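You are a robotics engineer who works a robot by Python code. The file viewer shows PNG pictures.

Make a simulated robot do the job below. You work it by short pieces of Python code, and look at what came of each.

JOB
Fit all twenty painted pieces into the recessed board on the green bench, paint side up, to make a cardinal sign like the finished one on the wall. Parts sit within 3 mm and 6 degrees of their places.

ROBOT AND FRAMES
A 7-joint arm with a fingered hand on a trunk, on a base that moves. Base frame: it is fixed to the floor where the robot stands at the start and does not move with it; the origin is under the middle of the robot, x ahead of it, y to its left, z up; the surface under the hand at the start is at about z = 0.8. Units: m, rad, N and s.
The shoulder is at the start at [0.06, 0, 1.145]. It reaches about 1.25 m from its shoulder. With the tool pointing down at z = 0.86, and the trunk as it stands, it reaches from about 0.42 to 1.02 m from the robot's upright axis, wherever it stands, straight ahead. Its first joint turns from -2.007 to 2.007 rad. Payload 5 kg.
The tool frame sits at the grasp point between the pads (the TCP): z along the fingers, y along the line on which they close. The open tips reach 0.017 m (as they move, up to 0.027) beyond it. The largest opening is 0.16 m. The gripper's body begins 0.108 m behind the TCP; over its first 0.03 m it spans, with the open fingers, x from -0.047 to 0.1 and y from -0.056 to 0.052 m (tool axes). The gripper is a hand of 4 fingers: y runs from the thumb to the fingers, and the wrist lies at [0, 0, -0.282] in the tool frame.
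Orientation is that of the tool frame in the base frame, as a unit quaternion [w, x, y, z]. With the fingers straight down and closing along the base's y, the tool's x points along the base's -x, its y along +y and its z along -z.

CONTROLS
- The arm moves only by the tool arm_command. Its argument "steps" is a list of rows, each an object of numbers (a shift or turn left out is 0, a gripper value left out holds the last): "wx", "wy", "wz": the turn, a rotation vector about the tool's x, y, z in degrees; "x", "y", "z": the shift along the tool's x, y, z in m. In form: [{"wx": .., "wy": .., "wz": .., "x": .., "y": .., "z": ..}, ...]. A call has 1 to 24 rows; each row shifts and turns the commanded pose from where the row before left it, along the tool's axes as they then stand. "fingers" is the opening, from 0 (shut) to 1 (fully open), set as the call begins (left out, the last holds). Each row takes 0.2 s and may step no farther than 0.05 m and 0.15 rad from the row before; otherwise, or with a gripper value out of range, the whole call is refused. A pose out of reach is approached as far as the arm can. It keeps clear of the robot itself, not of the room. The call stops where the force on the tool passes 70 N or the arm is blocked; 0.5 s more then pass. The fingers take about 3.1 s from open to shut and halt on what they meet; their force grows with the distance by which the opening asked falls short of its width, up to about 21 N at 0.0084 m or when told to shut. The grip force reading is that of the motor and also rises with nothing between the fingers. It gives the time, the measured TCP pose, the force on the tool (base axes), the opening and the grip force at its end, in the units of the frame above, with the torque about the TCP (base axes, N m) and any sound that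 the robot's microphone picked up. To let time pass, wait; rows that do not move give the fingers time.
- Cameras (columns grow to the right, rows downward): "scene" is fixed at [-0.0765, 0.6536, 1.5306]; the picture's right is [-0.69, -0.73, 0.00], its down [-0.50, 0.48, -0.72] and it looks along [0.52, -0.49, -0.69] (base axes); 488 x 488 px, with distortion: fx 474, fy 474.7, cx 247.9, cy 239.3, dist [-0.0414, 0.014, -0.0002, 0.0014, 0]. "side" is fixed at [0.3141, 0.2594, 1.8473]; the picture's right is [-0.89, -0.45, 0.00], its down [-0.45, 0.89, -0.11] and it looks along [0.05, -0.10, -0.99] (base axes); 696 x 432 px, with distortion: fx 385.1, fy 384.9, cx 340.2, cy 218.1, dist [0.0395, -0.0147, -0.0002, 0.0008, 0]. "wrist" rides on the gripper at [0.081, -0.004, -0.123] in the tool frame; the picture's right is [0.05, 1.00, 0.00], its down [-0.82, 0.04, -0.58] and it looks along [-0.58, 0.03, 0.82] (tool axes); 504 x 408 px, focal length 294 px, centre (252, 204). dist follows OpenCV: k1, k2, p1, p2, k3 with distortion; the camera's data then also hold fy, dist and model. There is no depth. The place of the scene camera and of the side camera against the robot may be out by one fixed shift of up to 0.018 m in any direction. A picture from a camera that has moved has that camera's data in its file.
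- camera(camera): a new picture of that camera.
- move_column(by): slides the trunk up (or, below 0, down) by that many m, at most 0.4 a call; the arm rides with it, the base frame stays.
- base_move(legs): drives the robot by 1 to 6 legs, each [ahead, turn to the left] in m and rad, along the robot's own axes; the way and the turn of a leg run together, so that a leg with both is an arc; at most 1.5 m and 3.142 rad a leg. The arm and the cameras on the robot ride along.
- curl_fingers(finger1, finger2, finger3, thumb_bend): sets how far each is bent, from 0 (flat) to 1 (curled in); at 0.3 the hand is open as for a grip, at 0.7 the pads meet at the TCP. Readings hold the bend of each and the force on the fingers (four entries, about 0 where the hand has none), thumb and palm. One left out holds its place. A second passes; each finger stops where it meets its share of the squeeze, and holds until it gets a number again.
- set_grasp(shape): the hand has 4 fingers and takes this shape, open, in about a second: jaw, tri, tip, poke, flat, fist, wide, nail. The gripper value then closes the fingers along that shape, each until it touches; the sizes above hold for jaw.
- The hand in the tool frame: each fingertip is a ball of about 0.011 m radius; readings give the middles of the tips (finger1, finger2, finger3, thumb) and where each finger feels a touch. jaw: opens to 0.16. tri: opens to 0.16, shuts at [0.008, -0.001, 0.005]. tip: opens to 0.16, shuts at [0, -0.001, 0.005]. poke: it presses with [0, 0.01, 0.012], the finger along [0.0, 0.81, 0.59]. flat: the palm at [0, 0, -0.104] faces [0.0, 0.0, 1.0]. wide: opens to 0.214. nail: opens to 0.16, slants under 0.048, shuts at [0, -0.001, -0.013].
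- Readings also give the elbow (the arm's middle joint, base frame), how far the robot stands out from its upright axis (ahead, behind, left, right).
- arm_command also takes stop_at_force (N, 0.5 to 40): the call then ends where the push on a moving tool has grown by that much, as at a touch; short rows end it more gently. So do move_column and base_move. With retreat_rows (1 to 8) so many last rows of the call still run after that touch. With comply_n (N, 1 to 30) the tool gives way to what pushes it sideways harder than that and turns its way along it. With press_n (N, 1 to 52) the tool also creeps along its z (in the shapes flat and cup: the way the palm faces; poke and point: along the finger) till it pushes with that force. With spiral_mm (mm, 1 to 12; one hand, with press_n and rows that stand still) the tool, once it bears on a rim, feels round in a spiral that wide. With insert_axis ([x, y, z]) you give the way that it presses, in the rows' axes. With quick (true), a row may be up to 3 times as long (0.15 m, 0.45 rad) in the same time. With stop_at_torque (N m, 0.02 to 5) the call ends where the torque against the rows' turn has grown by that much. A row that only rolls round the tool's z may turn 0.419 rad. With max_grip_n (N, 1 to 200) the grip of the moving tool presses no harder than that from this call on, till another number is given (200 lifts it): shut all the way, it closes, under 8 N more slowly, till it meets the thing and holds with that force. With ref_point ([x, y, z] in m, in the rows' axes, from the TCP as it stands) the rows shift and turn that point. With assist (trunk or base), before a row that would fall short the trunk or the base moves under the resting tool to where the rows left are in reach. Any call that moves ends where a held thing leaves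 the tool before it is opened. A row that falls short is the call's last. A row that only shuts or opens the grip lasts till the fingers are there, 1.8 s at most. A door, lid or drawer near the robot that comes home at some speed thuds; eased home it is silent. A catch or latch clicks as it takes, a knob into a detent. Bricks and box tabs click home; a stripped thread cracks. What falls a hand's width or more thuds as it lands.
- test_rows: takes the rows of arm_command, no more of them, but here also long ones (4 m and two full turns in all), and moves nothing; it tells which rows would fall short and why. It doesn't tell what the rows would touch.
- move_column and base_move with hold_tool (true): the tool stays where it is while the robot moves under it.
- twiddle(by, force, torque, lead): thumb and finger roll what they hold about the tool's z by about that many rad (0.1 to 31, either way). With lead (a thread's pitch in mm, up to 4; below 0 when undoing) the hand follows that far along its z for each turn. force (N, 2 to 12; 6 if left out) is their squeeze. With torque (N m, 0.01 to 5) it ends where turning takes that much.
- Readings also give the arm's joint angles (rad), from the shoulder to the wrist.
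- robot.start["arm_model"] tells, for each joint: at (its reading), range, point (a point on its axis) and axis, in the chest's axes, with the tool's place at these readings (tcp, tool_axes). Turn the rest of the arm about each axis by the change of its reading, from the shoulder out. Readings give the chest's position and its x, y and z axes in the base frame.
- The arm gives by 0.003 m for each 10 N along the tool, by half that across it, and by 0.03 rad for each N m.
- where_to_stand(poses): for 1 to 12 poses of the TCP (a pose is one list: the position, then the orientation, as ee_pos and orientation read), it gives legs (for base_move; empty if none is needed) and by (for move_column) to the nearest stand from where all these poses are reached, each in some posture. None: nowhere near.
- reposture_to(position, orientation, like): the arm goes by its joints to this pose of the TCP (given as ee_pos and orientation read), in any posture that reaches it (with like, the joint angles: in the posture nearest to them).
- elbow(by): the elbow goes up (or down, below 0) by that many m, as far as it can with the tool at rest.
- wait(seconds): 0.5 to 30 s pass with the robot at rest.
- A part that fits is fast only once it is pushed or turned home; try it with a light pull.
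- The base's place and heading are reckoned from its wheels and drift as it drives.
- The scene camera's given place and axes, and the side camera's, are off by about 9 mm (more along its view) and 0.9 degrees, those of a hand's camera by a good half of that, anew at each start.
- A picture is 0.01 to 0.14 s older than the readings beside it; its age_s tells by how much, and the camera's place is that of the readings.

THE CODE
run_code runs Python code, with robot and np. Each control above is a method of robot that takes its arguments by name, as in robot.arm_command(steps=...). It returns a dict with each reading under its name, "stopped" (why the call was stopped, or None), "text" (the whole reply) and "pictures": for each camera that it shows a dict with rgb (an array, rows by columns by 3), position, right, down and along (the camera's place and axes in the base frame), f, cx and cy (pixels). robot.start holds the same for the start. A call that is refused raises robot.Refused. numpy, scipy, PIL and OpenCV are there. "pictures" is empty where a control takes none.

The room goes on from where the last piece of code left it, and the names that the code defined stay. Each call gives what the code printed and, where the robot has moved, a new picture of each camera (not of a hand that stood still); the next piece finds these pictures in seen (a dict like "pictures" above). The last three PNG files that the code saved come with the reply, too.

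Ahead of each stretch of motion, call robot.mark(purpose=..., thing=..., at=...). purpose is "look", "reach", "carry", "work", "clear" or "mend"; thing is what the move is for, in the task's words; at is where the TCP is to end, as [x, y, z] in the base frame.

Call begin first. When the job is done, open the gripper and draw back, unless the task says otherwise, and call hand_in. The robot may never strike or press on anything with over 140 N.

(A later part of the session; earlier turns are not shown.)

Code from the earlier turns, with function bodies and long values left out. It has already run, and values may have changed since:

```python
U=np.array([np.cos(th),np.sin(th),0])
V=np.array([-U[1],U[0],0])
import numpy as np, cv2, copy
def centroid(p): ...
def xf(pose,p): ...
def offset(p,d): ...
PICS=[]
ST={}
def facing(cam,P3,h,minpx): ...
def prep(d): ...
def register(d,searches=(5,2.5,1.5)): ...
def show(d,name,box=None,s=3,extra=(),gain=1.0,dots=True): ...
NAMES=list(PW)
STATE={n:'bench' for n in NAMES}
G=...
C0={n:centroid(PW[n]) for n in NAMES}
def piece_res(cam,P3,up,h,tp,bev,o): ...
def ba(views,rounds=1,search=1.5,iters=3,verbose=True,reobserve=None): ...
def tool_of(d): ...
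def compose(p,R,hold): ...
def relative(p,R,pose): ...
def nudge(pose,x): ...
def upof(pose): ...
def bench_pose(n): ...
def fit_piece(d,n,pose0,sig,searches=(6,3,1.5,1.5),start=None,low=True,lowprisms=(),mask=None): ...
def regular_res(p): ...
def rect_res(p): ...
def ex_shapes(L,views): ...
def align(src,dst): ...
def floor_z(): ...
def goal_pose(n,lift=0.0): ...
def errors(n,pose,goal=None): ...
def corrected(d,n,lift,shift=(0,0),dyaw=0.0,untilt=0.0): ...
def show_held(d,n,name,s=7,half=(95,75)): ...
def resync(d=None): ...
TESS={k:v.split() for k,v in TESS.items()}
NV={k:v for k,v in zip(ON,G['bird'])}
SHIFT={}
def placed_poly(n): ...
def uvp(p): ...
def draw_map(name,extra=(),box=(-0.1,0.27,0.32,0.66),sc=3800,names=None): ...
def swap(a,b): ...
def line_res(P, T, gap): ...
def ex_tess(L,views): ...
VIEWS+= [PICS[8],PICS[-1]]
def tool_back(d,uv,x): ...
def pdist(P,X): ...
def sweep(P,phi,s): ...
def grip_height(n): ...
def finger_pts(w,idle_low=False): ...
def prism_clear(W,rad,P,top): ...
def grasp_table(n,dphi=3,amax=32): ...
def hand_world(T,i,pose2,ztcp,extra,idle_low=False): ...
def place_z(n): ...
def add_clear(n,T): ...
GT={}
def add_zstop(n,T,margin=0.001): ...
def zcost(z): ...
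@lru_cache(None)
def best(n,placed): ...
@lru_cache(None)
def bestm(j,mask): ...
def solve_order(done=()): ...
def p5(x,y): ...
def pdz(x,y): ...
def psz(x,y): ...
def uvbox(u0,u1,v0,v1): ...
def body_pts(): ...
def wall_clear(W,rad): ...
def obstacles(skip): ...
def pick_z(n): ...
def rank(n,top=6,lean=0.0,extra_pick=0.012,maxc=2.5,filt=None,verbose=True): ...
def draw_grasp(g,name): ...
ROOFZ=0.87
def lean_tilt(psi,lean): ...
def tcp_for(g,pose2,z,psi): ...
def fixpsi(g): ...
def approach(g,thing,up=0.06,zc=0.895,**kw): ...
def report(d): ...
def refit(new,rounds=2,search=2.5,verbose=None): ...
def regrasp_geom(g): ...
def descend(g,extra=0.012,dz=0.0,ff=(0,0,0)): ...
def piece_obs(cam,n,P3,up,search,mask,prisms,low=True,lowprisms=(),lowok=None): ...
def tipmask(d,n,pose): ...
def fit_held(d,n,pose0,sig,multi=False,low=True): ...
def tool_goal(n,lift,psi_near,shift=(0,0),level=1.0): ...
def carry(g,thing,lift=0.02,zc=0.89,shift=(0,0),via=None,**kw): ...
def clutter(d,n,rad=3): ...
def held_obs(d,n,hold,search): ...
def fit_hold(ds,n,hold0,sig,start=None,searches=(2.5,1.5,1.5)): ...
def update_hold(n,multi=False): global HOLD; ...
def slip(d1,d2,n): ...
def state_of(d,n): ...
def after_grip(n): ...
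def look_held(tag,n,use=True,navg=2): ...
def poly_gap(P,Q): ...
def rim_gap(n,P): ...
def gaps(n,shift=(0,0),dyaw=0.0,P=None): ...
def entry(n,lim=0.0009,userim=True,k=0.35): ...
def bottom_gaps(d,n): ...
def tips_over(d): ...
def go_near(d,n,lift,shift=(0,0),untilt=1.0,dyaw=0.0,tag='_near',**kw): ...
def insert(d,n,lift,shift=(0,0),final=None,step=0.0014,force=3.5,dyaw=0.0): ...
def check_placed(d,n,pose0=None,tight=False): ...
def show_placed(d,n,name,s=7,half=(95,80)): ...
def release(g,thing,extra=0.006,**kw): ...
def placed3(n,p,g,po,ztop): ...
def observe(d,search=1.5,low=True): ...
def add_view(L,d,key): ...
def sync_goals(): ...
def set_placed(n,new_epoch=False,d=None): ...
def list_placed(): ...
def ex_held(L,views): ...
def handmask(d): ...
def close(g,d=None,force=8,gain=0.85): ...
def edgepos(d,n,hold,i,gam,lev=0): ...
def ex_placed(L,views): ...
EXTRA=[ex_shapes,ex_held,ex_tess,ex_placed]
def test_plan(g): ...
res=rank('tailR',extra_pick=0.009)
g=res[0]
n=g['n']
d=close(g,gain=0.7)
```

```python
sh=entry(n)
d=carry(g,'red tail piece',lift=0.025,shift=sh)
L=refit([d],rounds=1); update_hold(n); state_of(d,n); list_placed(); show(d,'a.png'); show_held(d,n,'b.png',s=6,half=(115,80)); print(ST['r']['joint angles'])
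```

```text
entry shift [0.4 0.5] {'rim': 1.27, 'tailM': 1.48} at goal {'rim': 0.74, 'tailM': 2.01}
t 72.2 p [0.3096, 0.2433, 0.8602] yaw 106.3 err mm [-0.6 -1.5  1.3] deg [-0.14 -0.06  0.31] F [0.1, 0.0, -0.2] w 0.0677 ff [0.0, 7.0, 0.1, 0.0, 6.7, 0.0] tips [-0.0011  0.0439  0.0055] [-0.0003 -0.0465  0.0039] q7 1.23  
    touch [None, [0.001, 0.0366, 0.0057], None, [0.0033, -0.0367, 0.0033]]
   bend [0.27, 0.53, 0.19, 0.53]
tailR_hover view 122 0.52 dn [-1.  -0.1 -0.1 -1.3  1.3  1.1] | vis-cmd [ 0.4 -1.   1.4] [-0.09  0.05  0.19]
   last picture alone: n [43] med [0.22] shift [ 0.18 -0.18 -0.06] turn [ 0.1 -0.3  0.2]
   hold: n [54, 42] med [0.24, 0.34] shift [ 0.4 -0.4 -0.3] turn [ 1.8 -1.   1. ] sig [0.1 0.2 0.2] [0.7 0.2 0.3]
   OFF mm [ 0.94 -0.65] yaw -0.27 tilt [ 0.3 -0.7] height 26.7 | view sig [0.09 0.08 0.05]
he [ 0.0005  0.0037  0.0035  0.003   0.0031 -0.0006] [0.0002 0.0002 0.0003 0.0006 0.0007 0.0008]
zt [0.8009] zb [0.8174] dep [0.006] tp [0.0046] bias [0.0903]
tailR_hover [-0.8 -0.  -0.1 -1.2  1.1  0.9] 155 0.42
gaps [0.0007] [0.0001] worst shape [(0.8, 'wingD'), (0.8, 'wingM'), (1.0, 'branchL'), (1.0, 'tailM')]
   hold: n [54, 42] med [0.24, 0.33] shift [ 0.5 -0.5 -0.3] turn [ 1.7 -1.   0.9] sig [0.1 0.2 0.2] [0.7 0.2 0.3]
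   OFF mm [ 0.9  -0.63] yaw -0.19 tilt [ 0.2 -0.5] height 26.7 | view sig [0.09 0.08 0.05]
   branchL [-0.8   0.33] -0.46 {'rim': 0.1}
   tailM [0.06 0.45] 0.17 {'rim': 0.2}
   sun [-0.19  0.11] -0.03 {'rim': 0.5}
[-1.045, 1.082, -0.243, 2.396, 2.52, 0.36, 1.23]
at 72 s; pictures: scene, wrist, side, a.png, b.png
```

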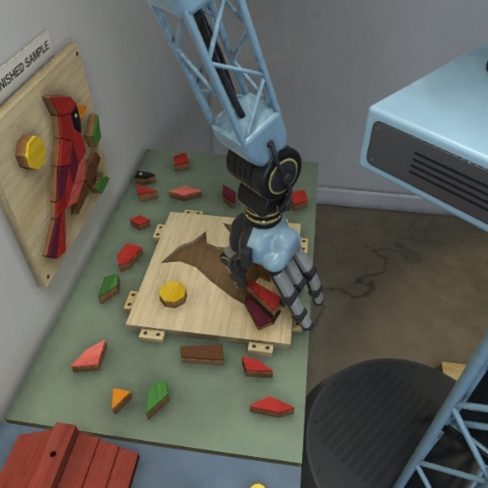

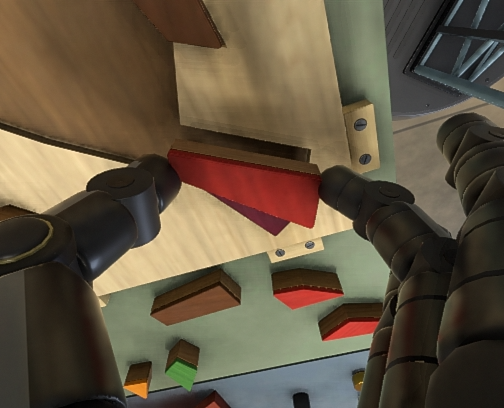

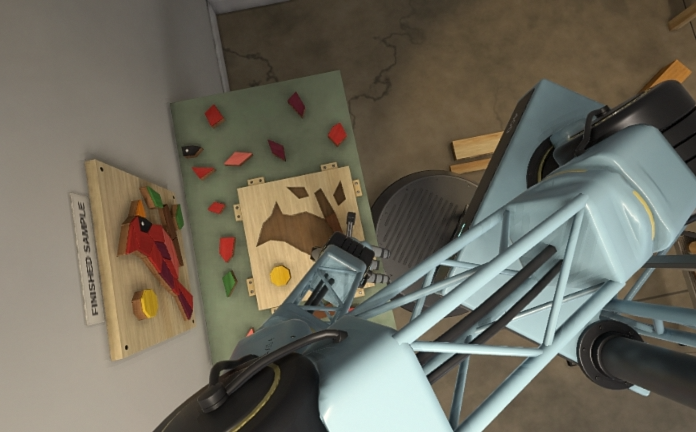

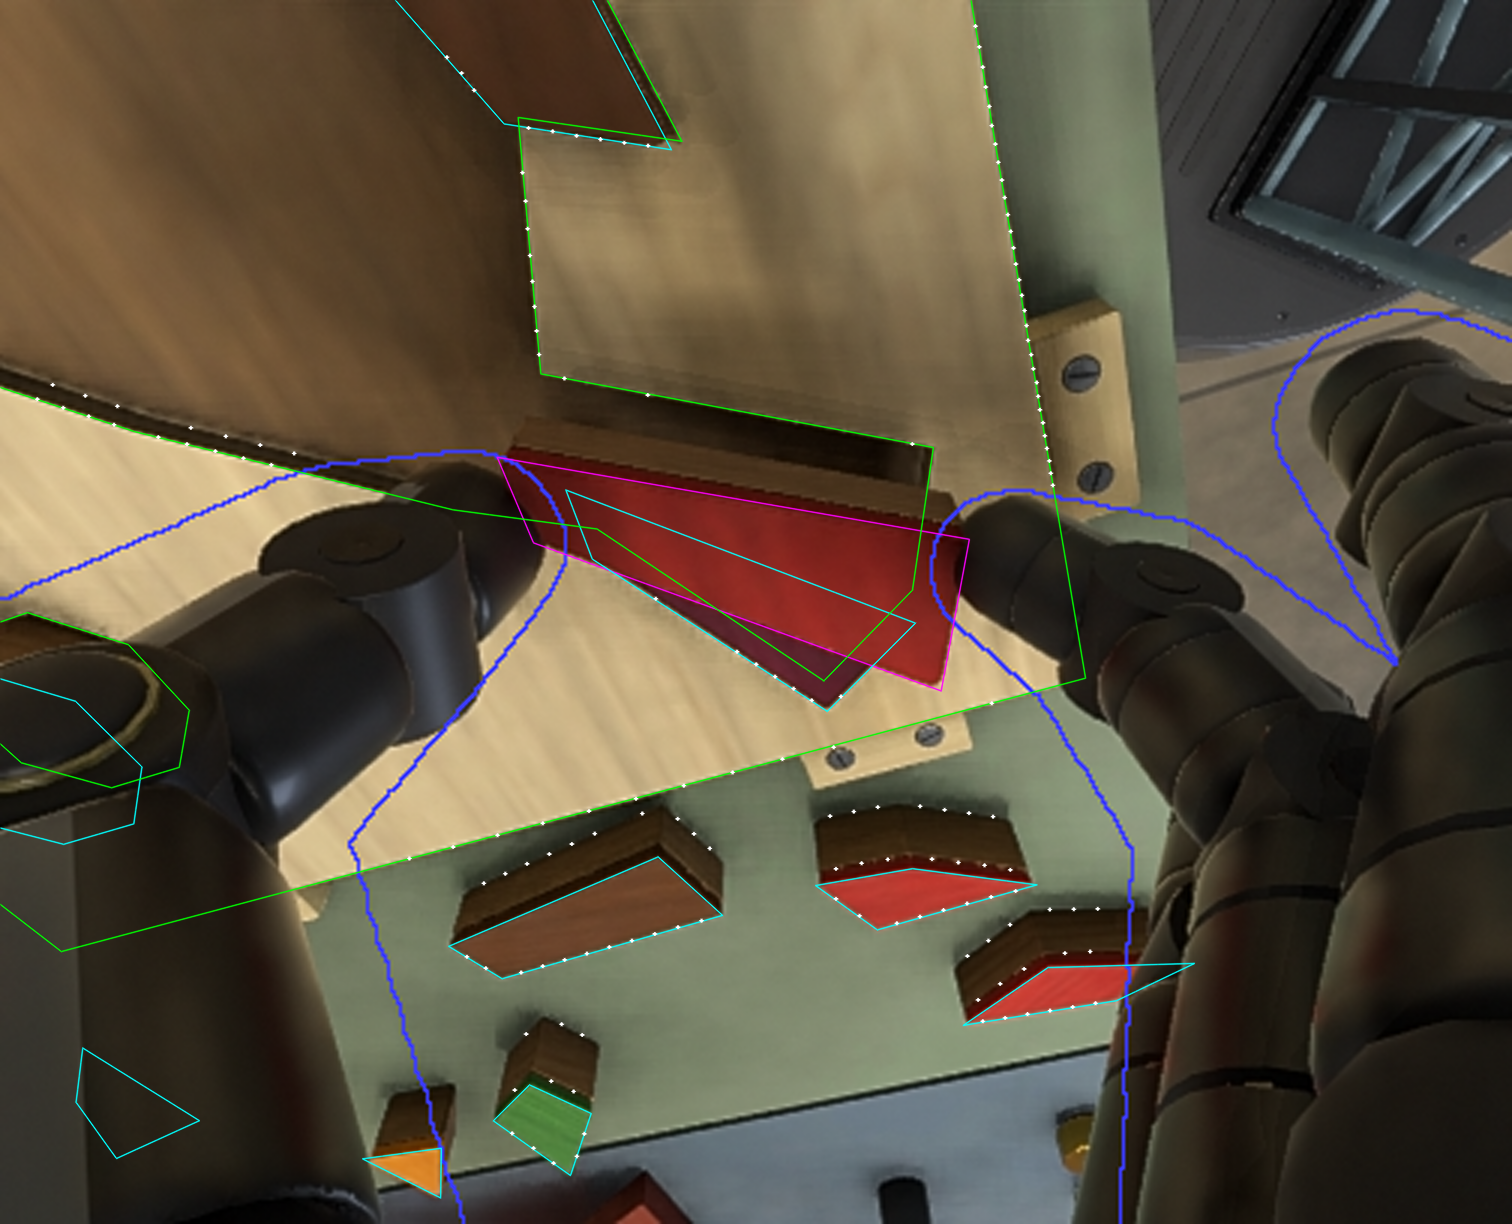

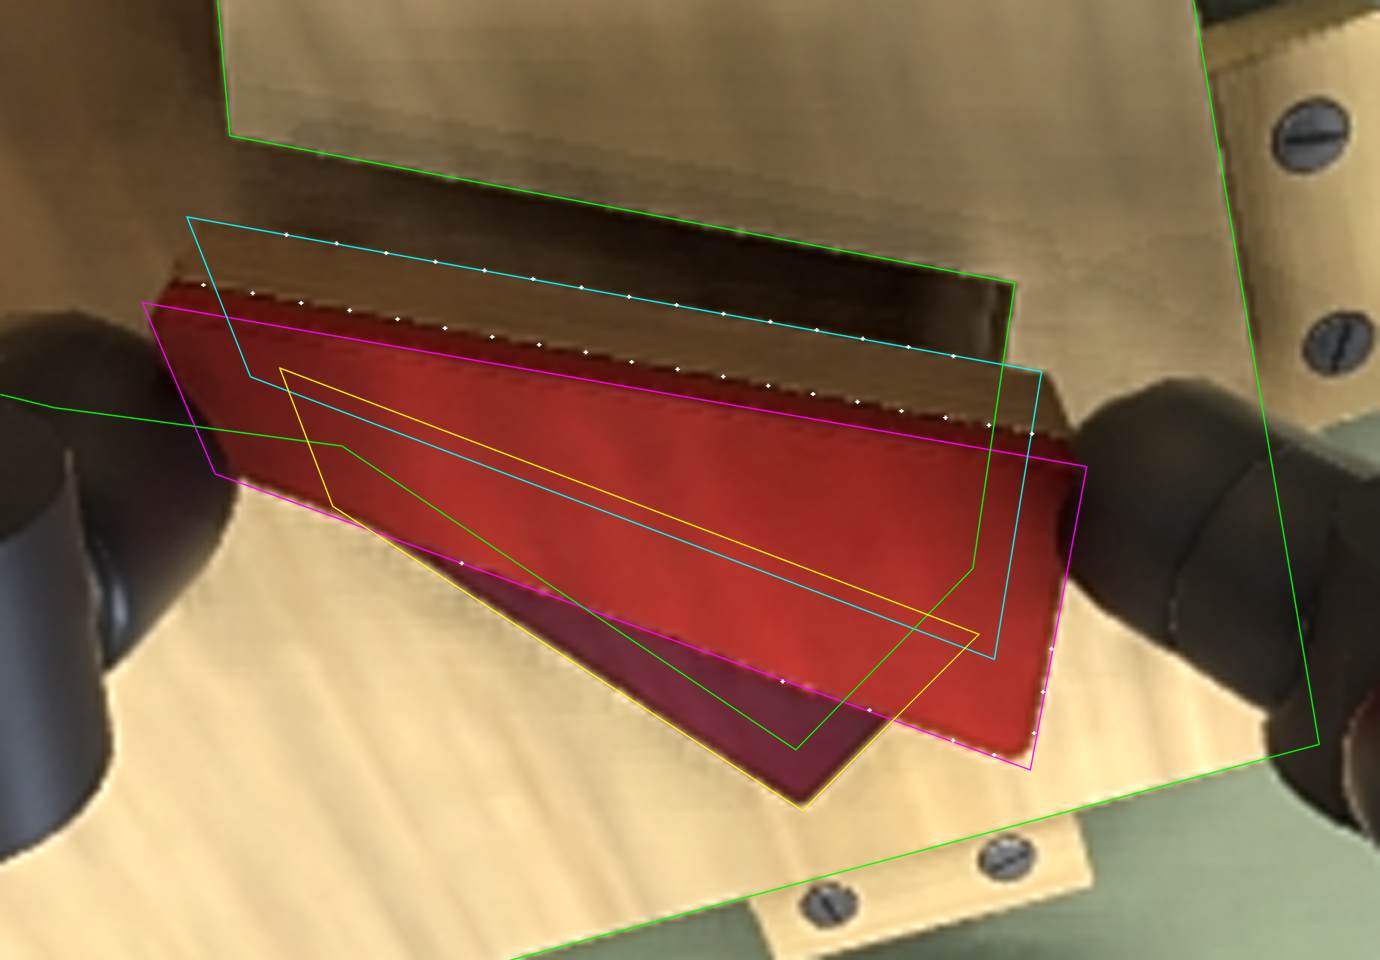

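```python
s=open('lib4.py').read(); s=s[s.index("def poly_edges(cam,P3,board=False"):s.index("NSIG=")].replace("ci[0]>95","ci[0]>70"); exec(s)
s=open('lib5.py').read(); s=s[s.index("def observe("):s.index("def add_view")].replace("mincon=45","mincon=35").replace("def observe(","def _observe_bench("); exec(s)
sh=entry(n)
d=go_near(PICS[-1],n,0.0088,sh,untilt=0.5,stop_at_force=4); show_held(d,n,'a.png',s=6,half=(115,80))
```

```text
entry shift [0.3 0.4] {'rim': 1.14, 'tailM': 1.38} at goal {'rim': 0.73, 'tailM': 1.8}
t 73.6 p [0.3089, 0.2443, 0.841] yaw 106.3 err mm [-0.8 -1.6  0. ] deg [-0.02 -0.33  0.12] F [0.6, 0.5, 0.3] w 0.0677 ff [0.0, 7.1, 0.1, 0.0, 6.8, 0.1] tips [-0.0011  0.0439  0.0055] [-0.0003 -0.0465  0.0039] q7 1.229  
    touch [None, [-0.0001, 0.0363, 0.0066], None, [0.0035, -0.0368, 0.004]]
tailR_near view 101 0.41 dn [-0.5 -0.9 -1.   0.5  0.9  0.1] | vis-cmd [-0.8 -1.  -0. ] [-0.07 -0.24  0.01]
   last picture alone: n [36] med [0.32] shift [ 0.16 -0.16 -0.23] turn [-0.  -0.4  0.2]
   hold: n [54, 42, 35] med [0.46, 0.28, 0.56] shift [ 0.6 -0.3 -0.5] turn [ 2.4 -1.1  1.3] sig [0.1 0.2 0.2] [0.6 0.2 0.3]
   OFF mm [-0.49  0.4 ] yaw -0.61 tilt [ 0.4 -1.3] height 7.6 | view sig [0.09 0.11 0.09]
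   gaps of the bottom {'rim': 0.32, 'tailM': 1.04}
   tips over the board (finger, thumb) [7.1, 5.0]
at 74 s; pictures: scene, wrist, side, a.png
```

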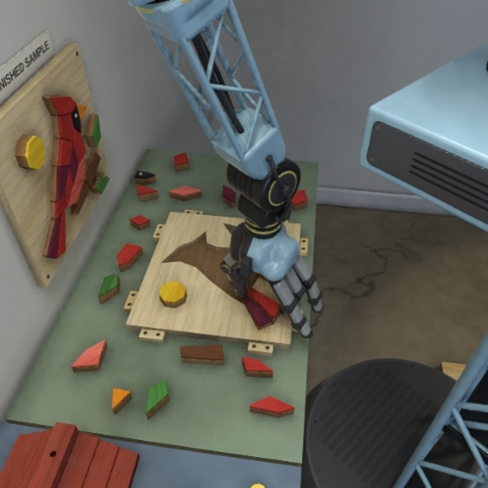

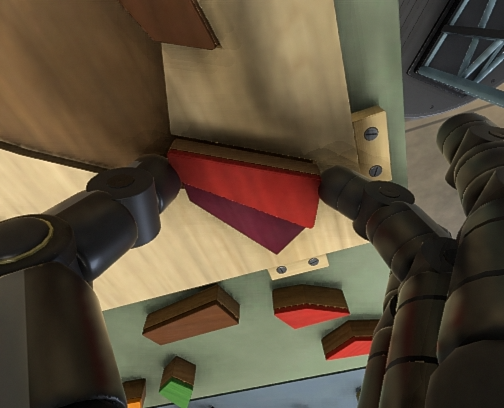

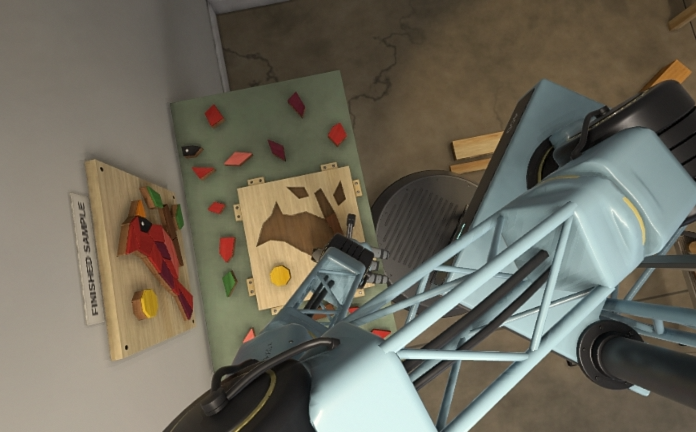

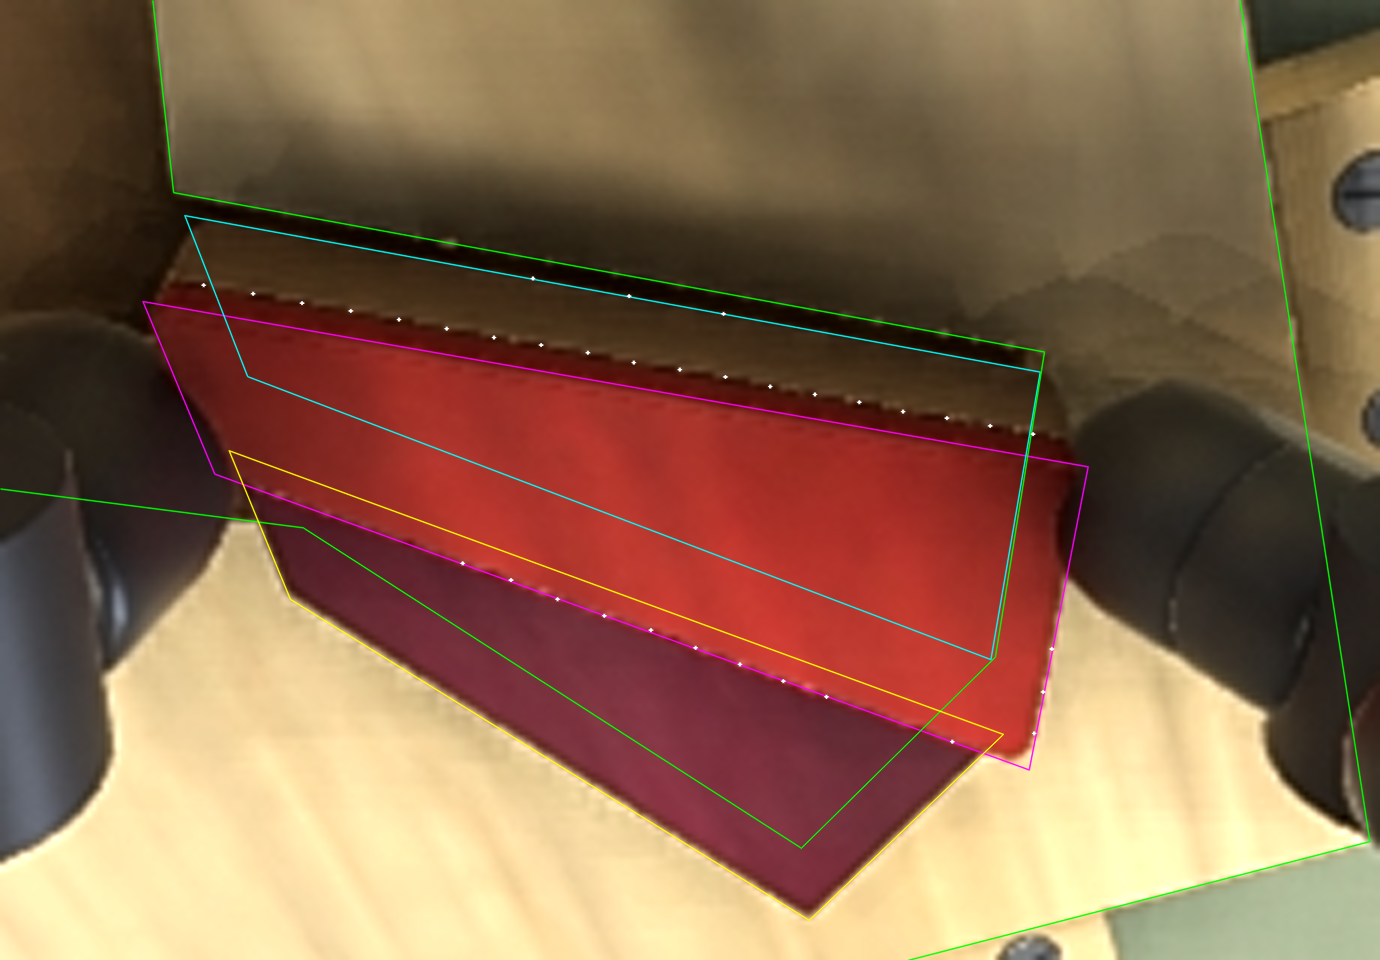

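```python
HSIG=[.003,.003,.0005,.015,.02,.08]
d=insert(PICS[-1],n,0.0025,(0.0003,0.0003),final=(0.0,0.0)); show_held(d,n,'a.png',s=6,half=(115,80))
```

```text
t 75.2 p [0.3092, 0.2442, 0.8362] yaw 106.8 err mm [-1.  -1.3  0.3] deg [-0.02 -0.32 -0.01] F [0.5, 0.2, 0.1] w 0.0674 ff [0.0, 7.0, 0.0, 0.1, 7.5, 0.1] tips [-0.0011  0.0439  0.0055] [-0.0003 -0.0465  0.0039] q7 1.223  
    touch [None, [-0.0002, 0.0358, 0.0062], None, [0.0034, -0.0366, 0.0037]]
   mean force [0.47, 0.37, -0.69]
tailR_in view 97 0.37 dn [-0.1 -0.2 -0.2  0.6  0.   2.3] | vis-cmd [-1.2 -1.3  0.6] [-0.02 -0.29 -0.17]
   last picture alone: n [22] med [0.22] shift [-0.07 -0.02 -0.  ] turn [-0.   0.   0.4]
   OFF mm [-0.36 -0.26] yaw -0.18 tilt [ 0.5 -1.3] height 3.2 | view sig [0.1  0.11 0.09]
   gaps of the bottom {'rim': 0.31, 'tailM': 1.97}
   tips over the board (finger, thumb) [2.6, 0.6]
at 75 s; pictures: scene, wrist, side, a.png
```

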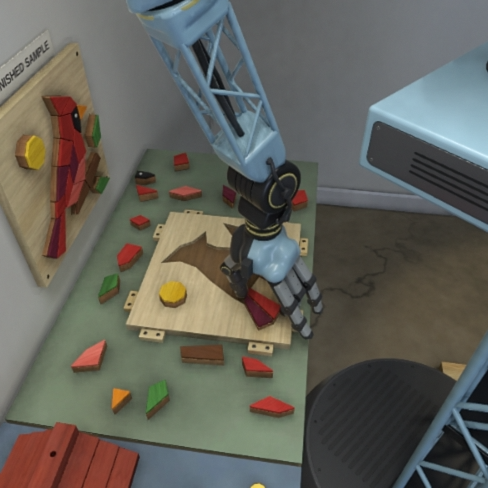

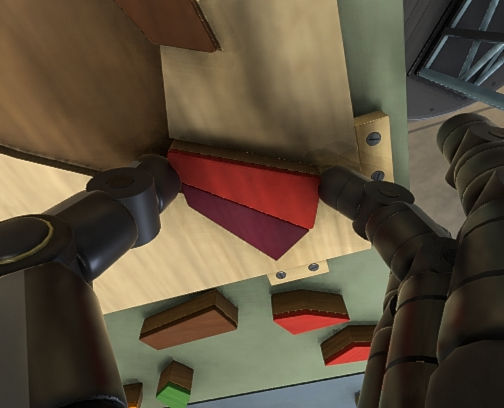

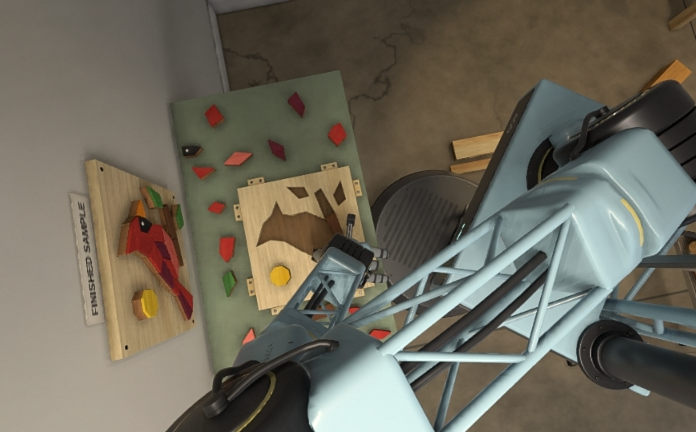

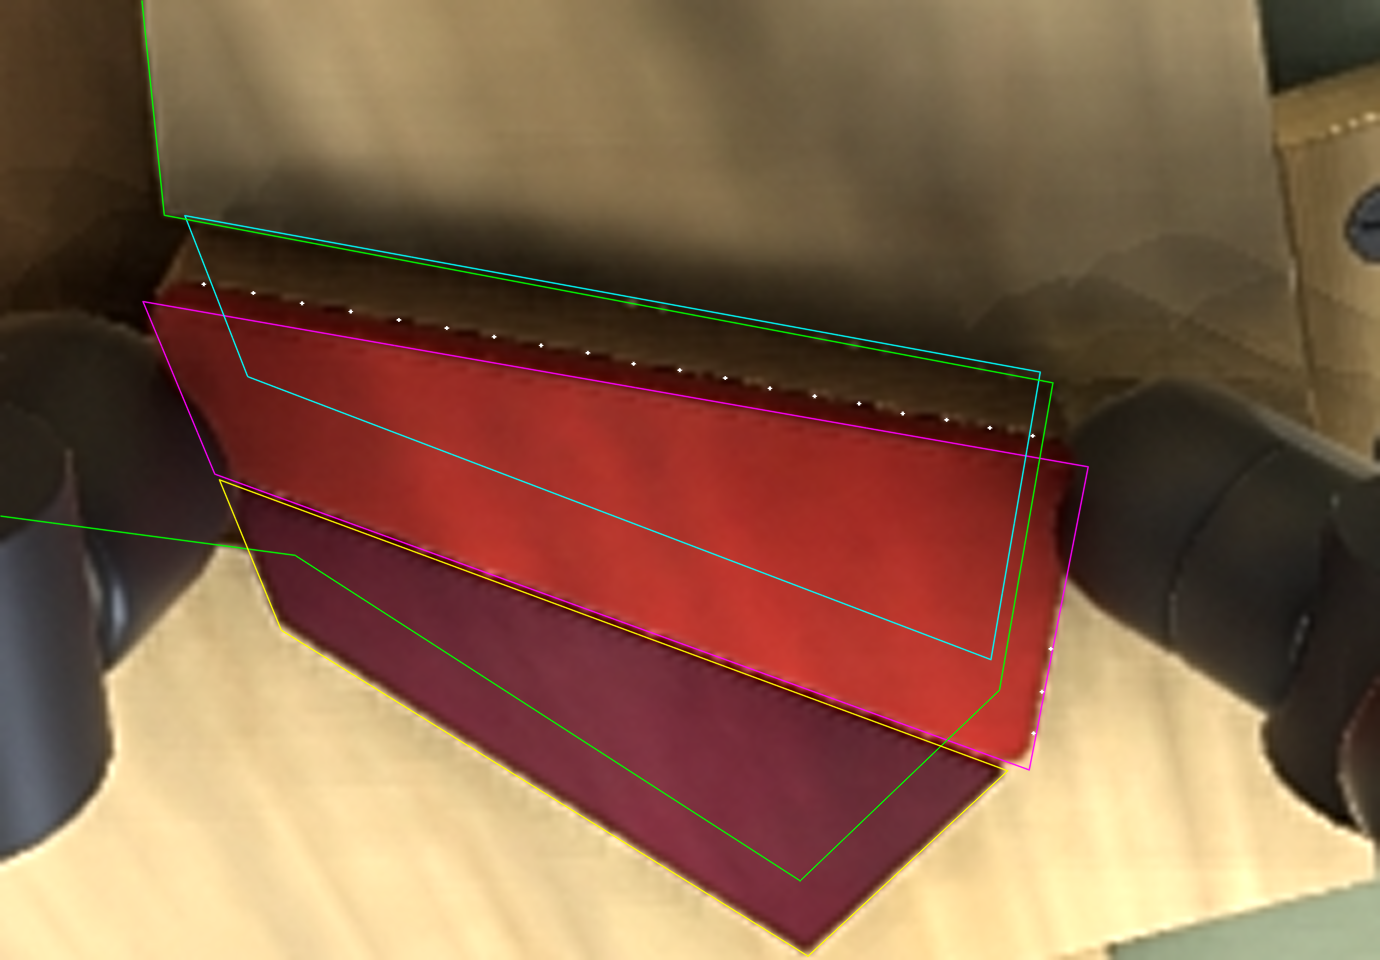

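```python
d=release(g,'red tail piece'); show_placed(d,n,'a.png',s=6,half=(115,90))
L=refit([d],rounds=1); list_placed()
def free_check(names):
    global G,EXTRA
    Gs=copy.deepcopy(G); dns=[(v['dn'].copy(),None if v['held'] is None else v['held'].copy()) for v in VIEWS]; ex=EXTRA
    EXTRA=[ex_shapes,ex_placed]; Lf=ba(VIEWS,rounds=1,iters=3,verbose=False,reobserve=[]); Gf=copy.deepcopy(G)
    EXTRA=ex; G.update(Gs)
    for v,(a,b) in zip(VIEWS,dns): v['dn']=a; v['held']=b
    for m in names:
        cands=[('own',np.array([NV[v] for v in TESS[m]]))] if m in TESS else [(h,Gf[h]) for h in('hleaf1','hleaf2')]
        out=[]
        for nm,T in cands:
            T=offset(T,-0.0007)
            for k in range(len(T)):
                gq,e=align(Gf[m]-C0[m],np.roll(T,k,0)); out.append((round(float(np.sqrt(((xf(gq,Gf[m]-C0[m])-np.roll(T,k,0))**2).sum(1).mean())*1000),2),nm,k))
        print(m,'in use',SHIFT[m],sorted(out)[:3],'vertex sigma %.2f'%(Lf.sig(m).max()*1000),'h %.1f'%(Gf['h'+m+'_'][0]*1000))
free_check([m for m in NAMES if STATE[m]=='bench'])
```

```text
open to 0.0784
t 76.7 p [0.3089, 0.2439, 0.8361] yaw 106.8 err mm [-1.3 -1.6  0.2] deg [-0.02 -0.32 -0.01] F [-0.2, -0.2, -0.2] w 0.0786 ff [0.0, 0.1, 0.0, 0.0, 0.0, 0.1] tips [0.0001 0.0499 0.0063] [ 0.0001 -0.0526  0.0043] q7 1.223  
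   bend [0.06, 0.5, 0.06, 0.5]
tailR_free view 99 0.47 dn [-0.1 -0.2 -0.2  0.7  0.1  2.3] | vis-cmd [-1.5 -1.5  0.6] [-0.07 -0.26 -0.12]
   free fit: n 44 med 0.34 off [-0.25  0.45] yaw -1.14 tilt [ 3.2 -2.2] height 0.6 sig [0.1 0.1 0.2] [0.5 0.5 0.2]
   flat fit: n 44 med 1.22 off [-0.61 -0.05] yaw -0.29 sig [0.05 0.03]
   gaps {'rim': 0.12, 'tailM': 1.71}
he [ 0.0004  0.0036  0.0036  0.0029  0.0032 -0.0005] [0.0002 0.0002 0.0002 0.0006 0.0007 0.0008]
zt [0.8009] zb [0.8174] dep [0.0061] tp [0.0046] bias [0.0865]
tailR_free [-0.2 -0.3 -0.  -0.3  0.5  1.9] 176 0.5
gaps [0.0007] [0.0001] worst shape [(0.8, 'wingD'), (0.8, 'wingM'), (1.0, 'branchL'), (1.0, 'tailM')]
   branchL [-0.75  0.4 ] -0.49 {'rim': 0.0}
   tailR [-0.53 -0.05] -0.25 {'rim': 0.2, 'tailM': 1.8}
   tailM [0.07 0.45] 0.12 {'rim': 0.3, 'tailR': 1.8}
   sun [-0.12  0.09] -0.05 {'rim': 0.6}
belly2 in use 2 [(0.59, 'own', 2), (2.66, 'own', 0), (22.73, 'own', 3)] vertex sigma 0.55 h 19.4
beak in use 1 [(0.43, 'own', 1), (5.27, 'own', 2), (5.66, 'own', 0)] vertex sigma 0.85 h 23.5
leafL in use 0 [(0.31, 'hleaf1', 0), (3.04, 'hleaf2', 2), (11.02, 'hleaf1', 2)] vertex sigma 0.47 h 25.0
branchR in use 0 [(0.13, 'own', 0), (4.93, 'own', 2), (34.48, 'own', 1)] vertex sigma 0.30 h 19.7
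rump in use 2 [(0.28, 'own', 2), (2.24, 'own', 0), (7.13, 'own', 3)] vertex sigma 0.66 h 19.0
wingR in use 3 [(0.2, 'own', 3), (5.95, 'own', 1), (25.0, 'own', 0)] vertex sigma 0.66 h 20.8
leafT in use 2 [(2.63, 'hleaf2', 2), (4.66, 'hleaf1', 0), (12.81, 'hleaf2', 0)] vertex sigma 2.17 h 25.2
breast in use 4 [(0.2, 'own', 4), (12.18, 'own', 1), (12.2, 'own', 2)] vertex sigma 0.63 h 22.5
forehead in use 0 [(0.11, 'own', 0), (10.38, 'own', 2), (19.24, 'own', 3)] vertex sigma 0.29 h 24.1
crest in use 2 [(0.3, 'own', 2), (13.29, 'own', 0), (13.43, 'own', 1)] vertex sigma 0.79 h 24.5
mask in use 4 [(1.19, 'own', 4), (8.71, 'own', 2), (8.86, 'own', 1)] vertex sigma 14.66 h 23.7
belly1 in use 2 [(0.76, 'own', 2), (12.04, 'own', 0), (20.01, 'own', 3)] vertex sigma 1.37 h 20.5
wingD in use 1 [(0.15, 'own', 1), (4.34, 'own', 3), (20.07, 'own', 0)] vertex sigma 0.26 h 21.6
wingM in use 2 [(0.13, 'own', 2), (7.85, 'own', 0), (21.13, 'own', 3)] vertex sigma 0.28 h 21.3
cheek in use 4 [(0.09, 'own', 4), (8.92, 'own', 0), (8.92, 'own', 3)] vertex sigma 0.29 h 22.4
back in use 3 [(0.3, 'own', 3), (3.83, 'own', 1), (7.35, 'own', 0)] vertex sigma 0.61 h 22.2
at 77 s; pictures: scene, wrist, side, a.png
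```

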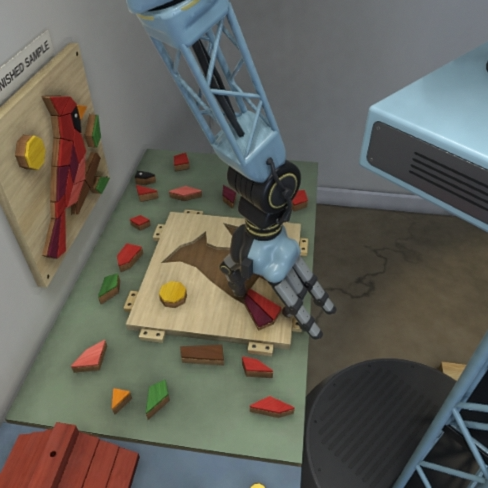

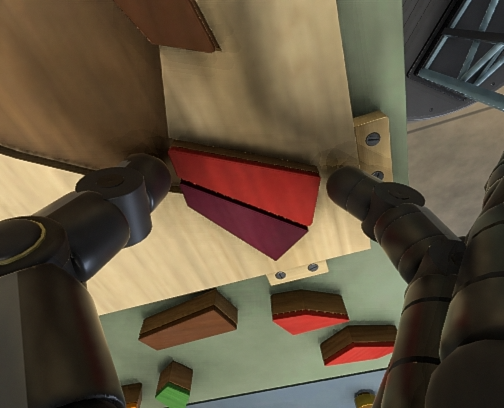

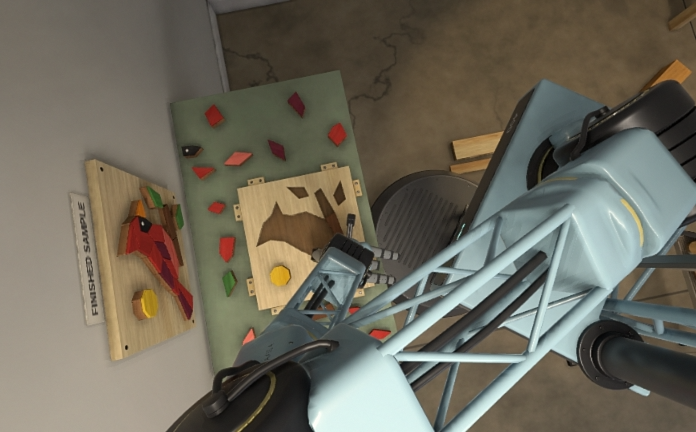

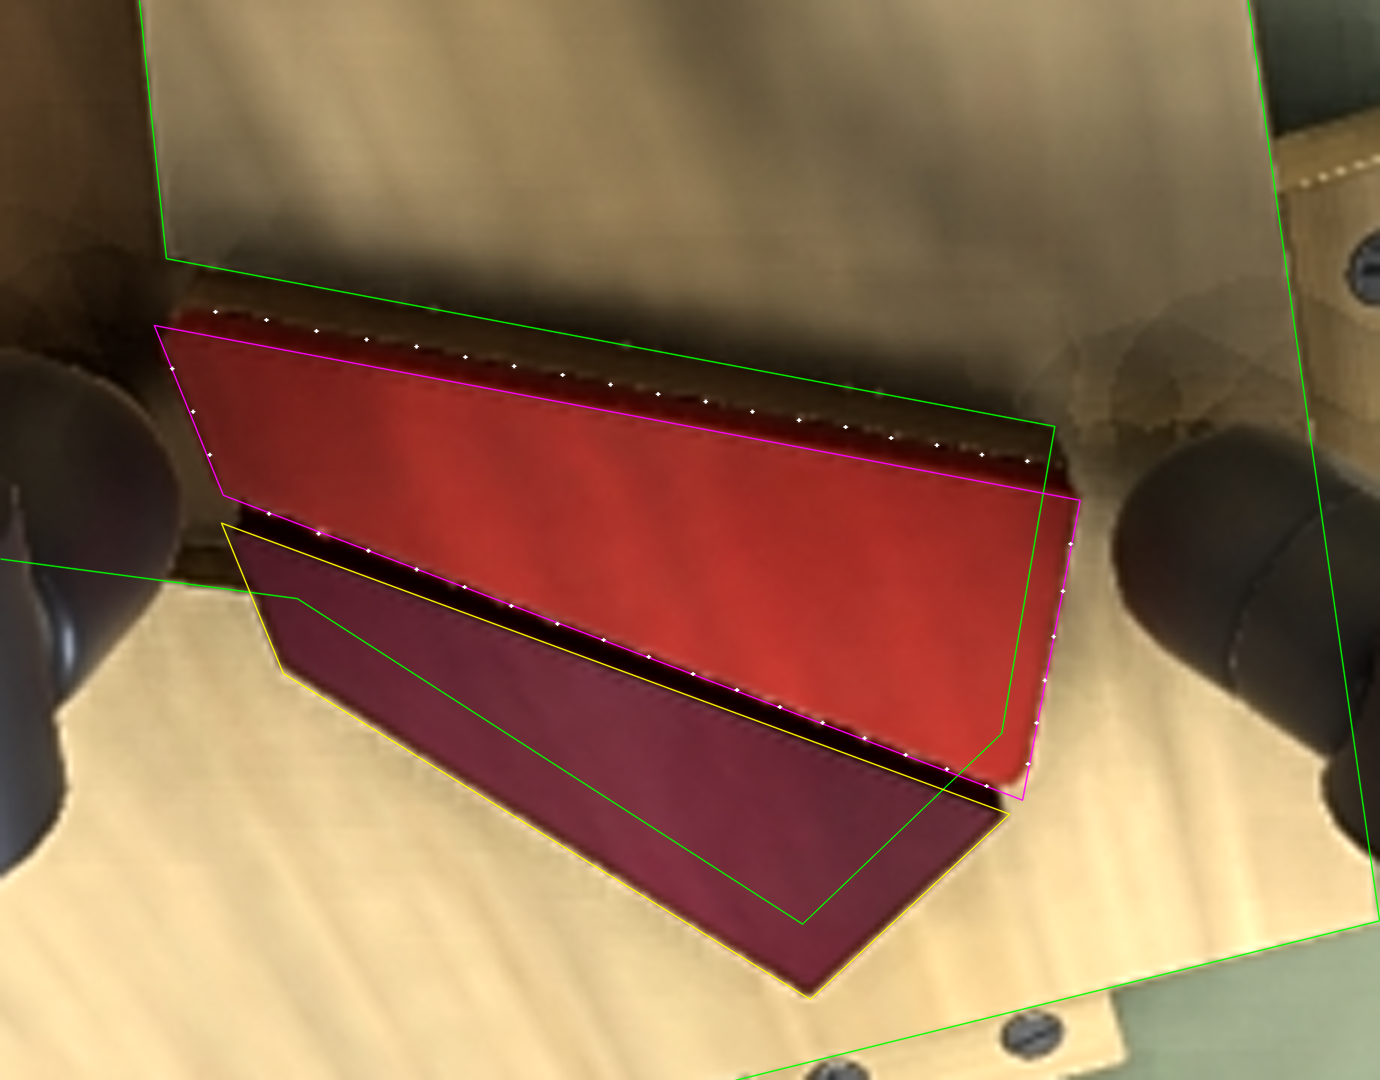

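```python
for ln in (0,-8,8):
    print('lean',ln); res=rank('rump',top=3,lean=ln)
```

```text
lean 0
22.36 psi -273 -> -159 a 16 com 4 w 29.9 vd 8 12 zs 1.4 {'pick_wall': -21, 'pick': 5, 'pick_hi': 9, 'pick_lo': -9, 'place_wall': 197, 'place_hi': 20, 'place_lo': 0}
22.39 psi -276 -> -162 a 11 com 2 w 29.3 vd 8 13 zs 1.4 {'pick_wall': -21, 'pick': 5, 'pick_hi': 9, 'pick_lo': -9, 'place_wall': 197, 'place_hi': 21, 'place_lo': -1}
22.39 psi -276 -> -162 a 11 com 1 w 29.1 vd 9 12 zs 1.4 {'pick_wall': -21, 'pick': 4, 'pick_hi': 9, 'pick_lo': -9, 'place_wall': 196, 'place_hi': 21, 'place_lo': 0}
lean -8
17.79 psi -282 -> -168 a 9 com 2 w 28.6 vd 10 6 zs 1.4 {'pick_wall': -8, 'pick': 4, 'pick_hi': 5, 'pick_lo': -13, 'place_wall': 179, 'place_hi': 16, 'place_lo': -5}
17.88 psi -282 -> -168 a 9 com 3 w 28.4 vd 11 5 zs 1.4 {'pick_wall': -8, 'pick': 4, 'pick_hi': 5, 'pick_lo': -13, 'place_wall': 179, 'place_hi': 16, 'place_lo': -5}
18.02 psi -282 -> -168 a 9 com 4 w 28.3 vd 12 4 zs 1.4 {'pick_wall': -7, 'pick': 3, 'pick_hi': 5, 'pick_lo': -13, 'place_wall': 178, 'place_hi': 16, 'place_lo': -4}
lean 8
28.62 psi -99 -> 15 a 5 com 2 w 28.5 vd 8 11 zs 1.4 {'pick_wall': -37, 'pick': 5, 'pick_hi': 5, 'pick_lo': -3, 'place_wall': 177, 'place_hi': 16, 'place_lo': 13}
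28.65 psi -102 -> 12 a 9 com 3 w 29.4 vd 11 5 zs 1.4 {'pick_wall': -37, 'pick': 9, 'pick_hi': 3, 'pick_lo': -3, 'place_wall': 176, 'place_hi': 16, 'place_lo': 12}
28.68 psi -99 -> 15 a 5 com 3 w 28.4 vd 7 12 zs 1.4 {'pick_wall': -36, 'pick': 4, 'pick_hi': 4, 'pick_lo': -3, 'place_wall': 177, 'place_hi': 16, 'place_lo': 14}
at 77 s; pictures: none, as the robot has not moved
```

```python
n='rump'; T=GT[n]
res=rank('rump',top=0,lean=-8); draw_grasp(res[0],'a.png')
z=np.full(len(T['phi']),T['z0'])
for m in T['zs']:
    if STATE[m]=='placed': z=np.maximum(z,T['zs'][m])
for ps in np.unique(np.round(T['psi'])):
    k=np.where(np.round(T['psi'])==ps)[0]; i=k[np.argmin((T['cost']+zcost(z))[k])]
    if int(ps)%6==0: print(int(ps),'cost %.1f a %.0f zs %.1f w %.0f'%(T['cost'][i],T['rob'][i],z[i]*1000,T['w'][i]*1000),end=' | ')
```

```text
-90 cost 1.9 a 21 zs 1.4 w 30 | -84 cost 6.8 a 30 zs 1.4 w 31 | -78 cost 8.3 a 22 zs 10.6 w 34 | -72 cost 9.4 a 26 zs 12.2 w 34 | -54 cost 12.9 a 30 zs 11.7 w 46 | -48 cost 6.0 a 10 zs 12.6 w 47 | -42 cost 9.4 a 24 zs 12.6 w 47 | -18 cost 12.7 a 31 zs 12.2 w 30 | -12 cost 10.4 a 26 zs 12.2 w 29 | -6 cost 5.0 a 27 zs 12.2 w 28 | 0 cost 0.9 a 17 zs 12.2 w 27 | 6 cost 0.0 a 7 zs 12.2 w 26 | 12 cost 0.0 a 6 zs 12.2 w 26 | 18 cost 0.7 a 17 zs 12.2 w 27 | 24 cost 6.2 a 19 zs 8.1 w 27 | 30 cost 7.0 a 23 zs 6.2 w 28 | 36 cost 9.9 a 30 zs 3.4 w 29 | 42 cost 9.1 a 24 zs 7.8 w 34 | 48 cost 6.2 a 13 zs 1.8 w 34 | 54 cost 8.4 a 22 zs 1.4 w 34 | 60 cost 4.9 a 20 zs 1.4 w 31 | 66 cost 3.7 a 14 zs 1.4 w 31 | 72 cost 1.5 a 19 zs 1.4 w 29 | 78 cost 0.0 a 9 zs 1.4 w 29 | 84 cost 0.0 a 11 zs 1.4 w 29 | 90 cost 1.9 a 21 zs 1.4 w 30 | 96 cost 6.8 a 30 zs 1.4 w 31 | 102 cost 8.0 a 21 zs 10.0 w 33 | 108 cost 9.4 a 26 zs 11.0 w 34 | 126 cost 12.9 a 30 zs 10.5 w 46 | 132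 cost 6.0 a 10 zs 11.3 w 47 | 138 cost 9.4 a 24 zs 11.3 w 47 | 162 cost 12.7 a 31 zs 10.9 w 30 | 168 cost 10.4 a 26 zs 10.9 w 29 | 174 cost 5.0 a 27 zs 10.9 w 28 | 180 cost 0.9 a 17 zs 10.9 w 27 | 186 cost 0.0 a 7 zs 10.9 w 26 | 192 cost 0.0 a 6 zs 10.9 w 26 | 198 cost 0.7 a 17 zs 10.9 w 27 | 204 cost 5.8 a 19 zs 7.9 w 28 | 210 cost 7.0 a 23 zs 5.8 w 28 | 216 cost 9.9 a 30 zs 4.2 w 29 | 222 cost 9.1 a 24 zs 7.0 w 34 | 228 cost 6.2 a 13 zs 3.7 w 34 | 234 cost 8.4 a 22 zs 2.0 w 34 | 240 cost 4.9 a 20 zs 3.4 w 31 | 246 cost 3.7 a 14 zs 1.6 w 31 | 252 cost 1.5 a 19 zs 1.4 w 29 | 258 cost 0.0 a 9 zs 1.4 w 29 | 264 cost 0.0 a 11 zs 1.4 w 29 |
at 77 s; pictures: a.png
```

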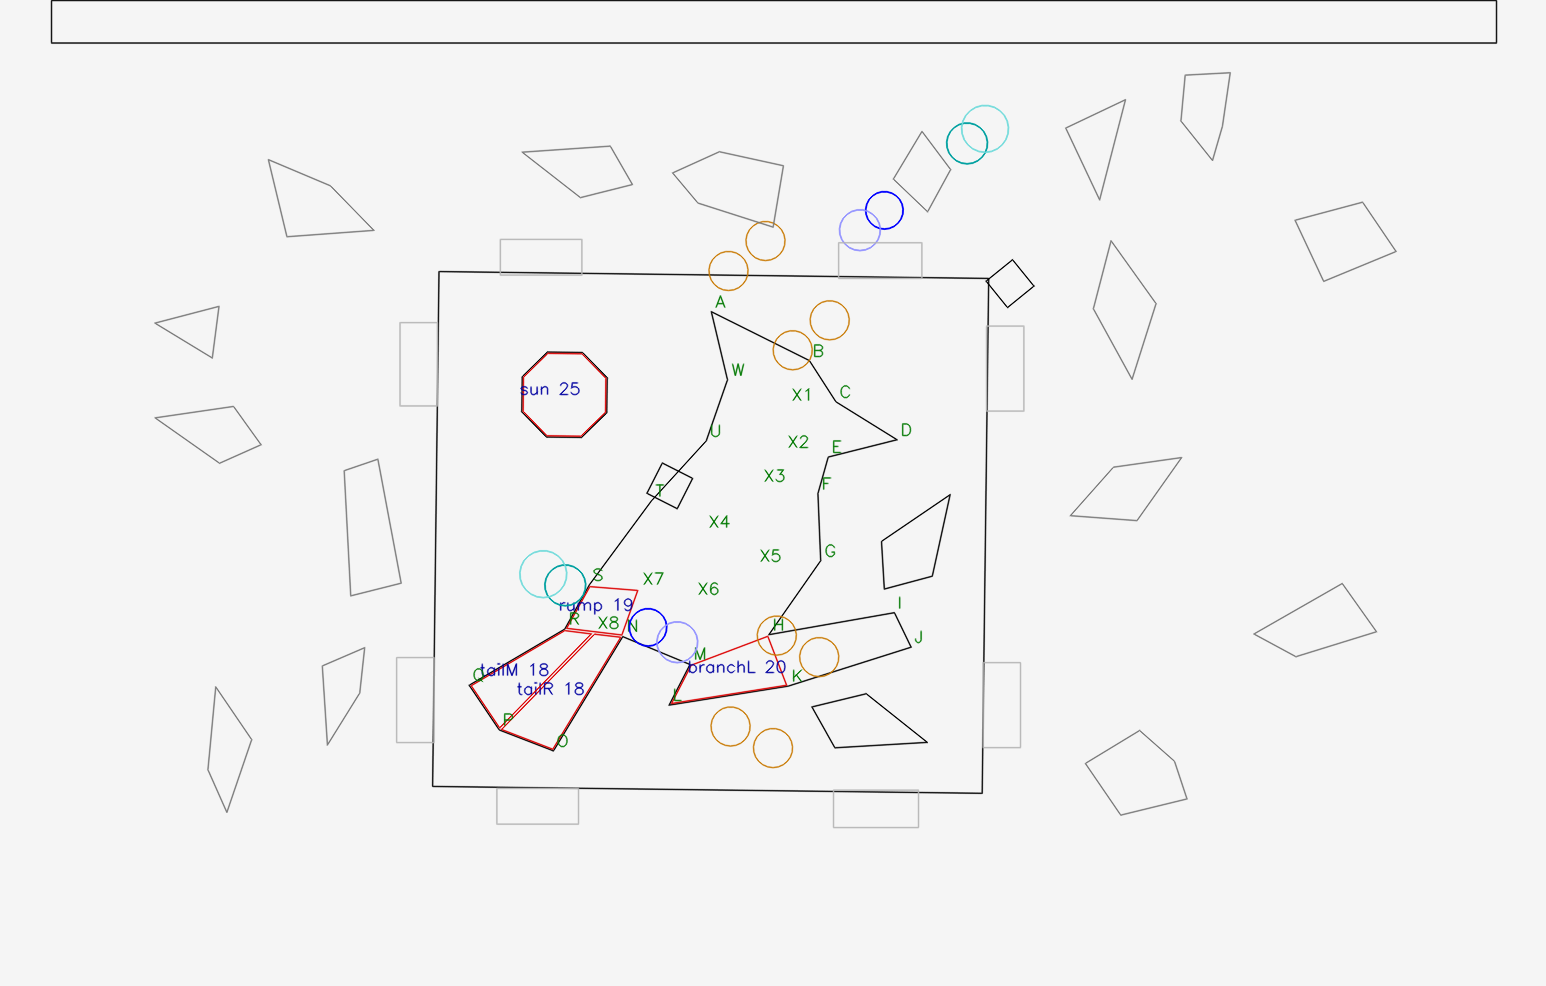

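```python
src18=r'''
def sample_polys():
    o=G['outer']; k=int(np.argmin(o@(U[:2]+V[:2]))); e1=o[(k+1)%4]-o[k]; e1/=np.linalg.norm(e1); e2=np.array([-e1[1],e1[0]])
    return [(np.c_[(placed_poly(m)-o[k])@e1-0.072,(placed_poly(m)-o[k])@e2+0.898],0.7665-(G['h'+m+'_'][0]-0.005)) for m in NAMES]+[(np.array([[-.075,.896],[.256,.896],[.256,1.205],[-.075,1.205]]),0.7655)]
SP=sample_polys()
def wall_clear(W,rad):
    u=W@U; v=W@V; z=W[...,2]; c=0.777-v-rad; X=np.stack([u,z],-1)
    if v.max()>0.66:
        for P,vv in SP: c=np.minimum(c,np.hypot(np.maximum(pdist(P,X)[0],0),np.maximum(vv-v,0))+np.minimum(vv-v,0)*(pdist(P,X)[0]<0)-rad)
    cr=np.sqrt(np.maximum(u+0.285,0)**2+np.maximum(0.54-v,0)**2+np.maximum(z-ROOFZ,0)**2)-rad
    cp=np.hypot(np.maximum(np.hypot(u+0.367,v-0.452)-0.016,0),np.maximum(z-0.86,0))-rad
    return np.minimum(np.minimum(c,cr),cp).min(-1)
'''
open('lib18.py','w').write(src18); exec(src18)
print(uvp(centroid(G['rump'])))
LOWPEN=0
for ln in (-6,-10,-14):
    print('lean',ln); res=rank('rump',top=2,lean=ln,extra_pick=0.009,maxc=1.0)
```

```text
[0.2126 0.6987]
lean -6
5.40 psi -282 -> -168 a 9 com 3 w 28.4 vd 11 5 zs 1.4 {'pick_wall': 4, 'pick': 4, 'pick_hi': 6, 'pick_lo': -12, 'place_wall': 217, 'place_hi': 18, 'place_lo': -4}
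5.66 psi -282 -> -168 a 9 com 2 w 28.6 vd 10 6 zs 1.4 {'pick_wall': 3, 'pick': 5, 'pick_hi': 6, 'pick_lo': -12, 'place_wall': 218, 'place_hi': 18, 'place_lo': -5}
lean -10
1.78 psi -282 -> -168 a 9 com 2 w 28.6 vd 10 6 zs 1.4 {'pick_wall': 11, 'pick': 5, 'pick_hi': 3, 'pick_lo': -14, 'place_wall': 209, 'place_hi': 15, 'place_lo': -5}
1.96 psi -282 -> -168 a 9 com 3 w 28.4 vd 11 5 zs 1.4 {'pick_wall': 12, 'pick': 4, 'pick_hi': 3, 'pick_lo': -14, 'place_wall': 209, 'place_hi': 15, 'place_lo': -5}
lean -14
2.79 psi -279 -> -165 a 5 com 1 w 29.0 vd 8 11 zs 1.4 {'pick_wall': 14, 'pick': 5, 'pick_hi': 1, 'pick_lo': -16, 'place_wall': 189, 'place_hi': 13, 'place_lo': -5}
2.80 psi -282 -> -168 a 9 com 0 w 28.9 vd 8 8 zs 1.4 {'pick_wall': 17, 'pick': 5, 'pick_hi': 1, 'pick_lo': -16, 'place_wall': 190, 'place_hi': 13, 'place_lo': -7}
at 77 s; pictures: none, as the robot has not moved
```

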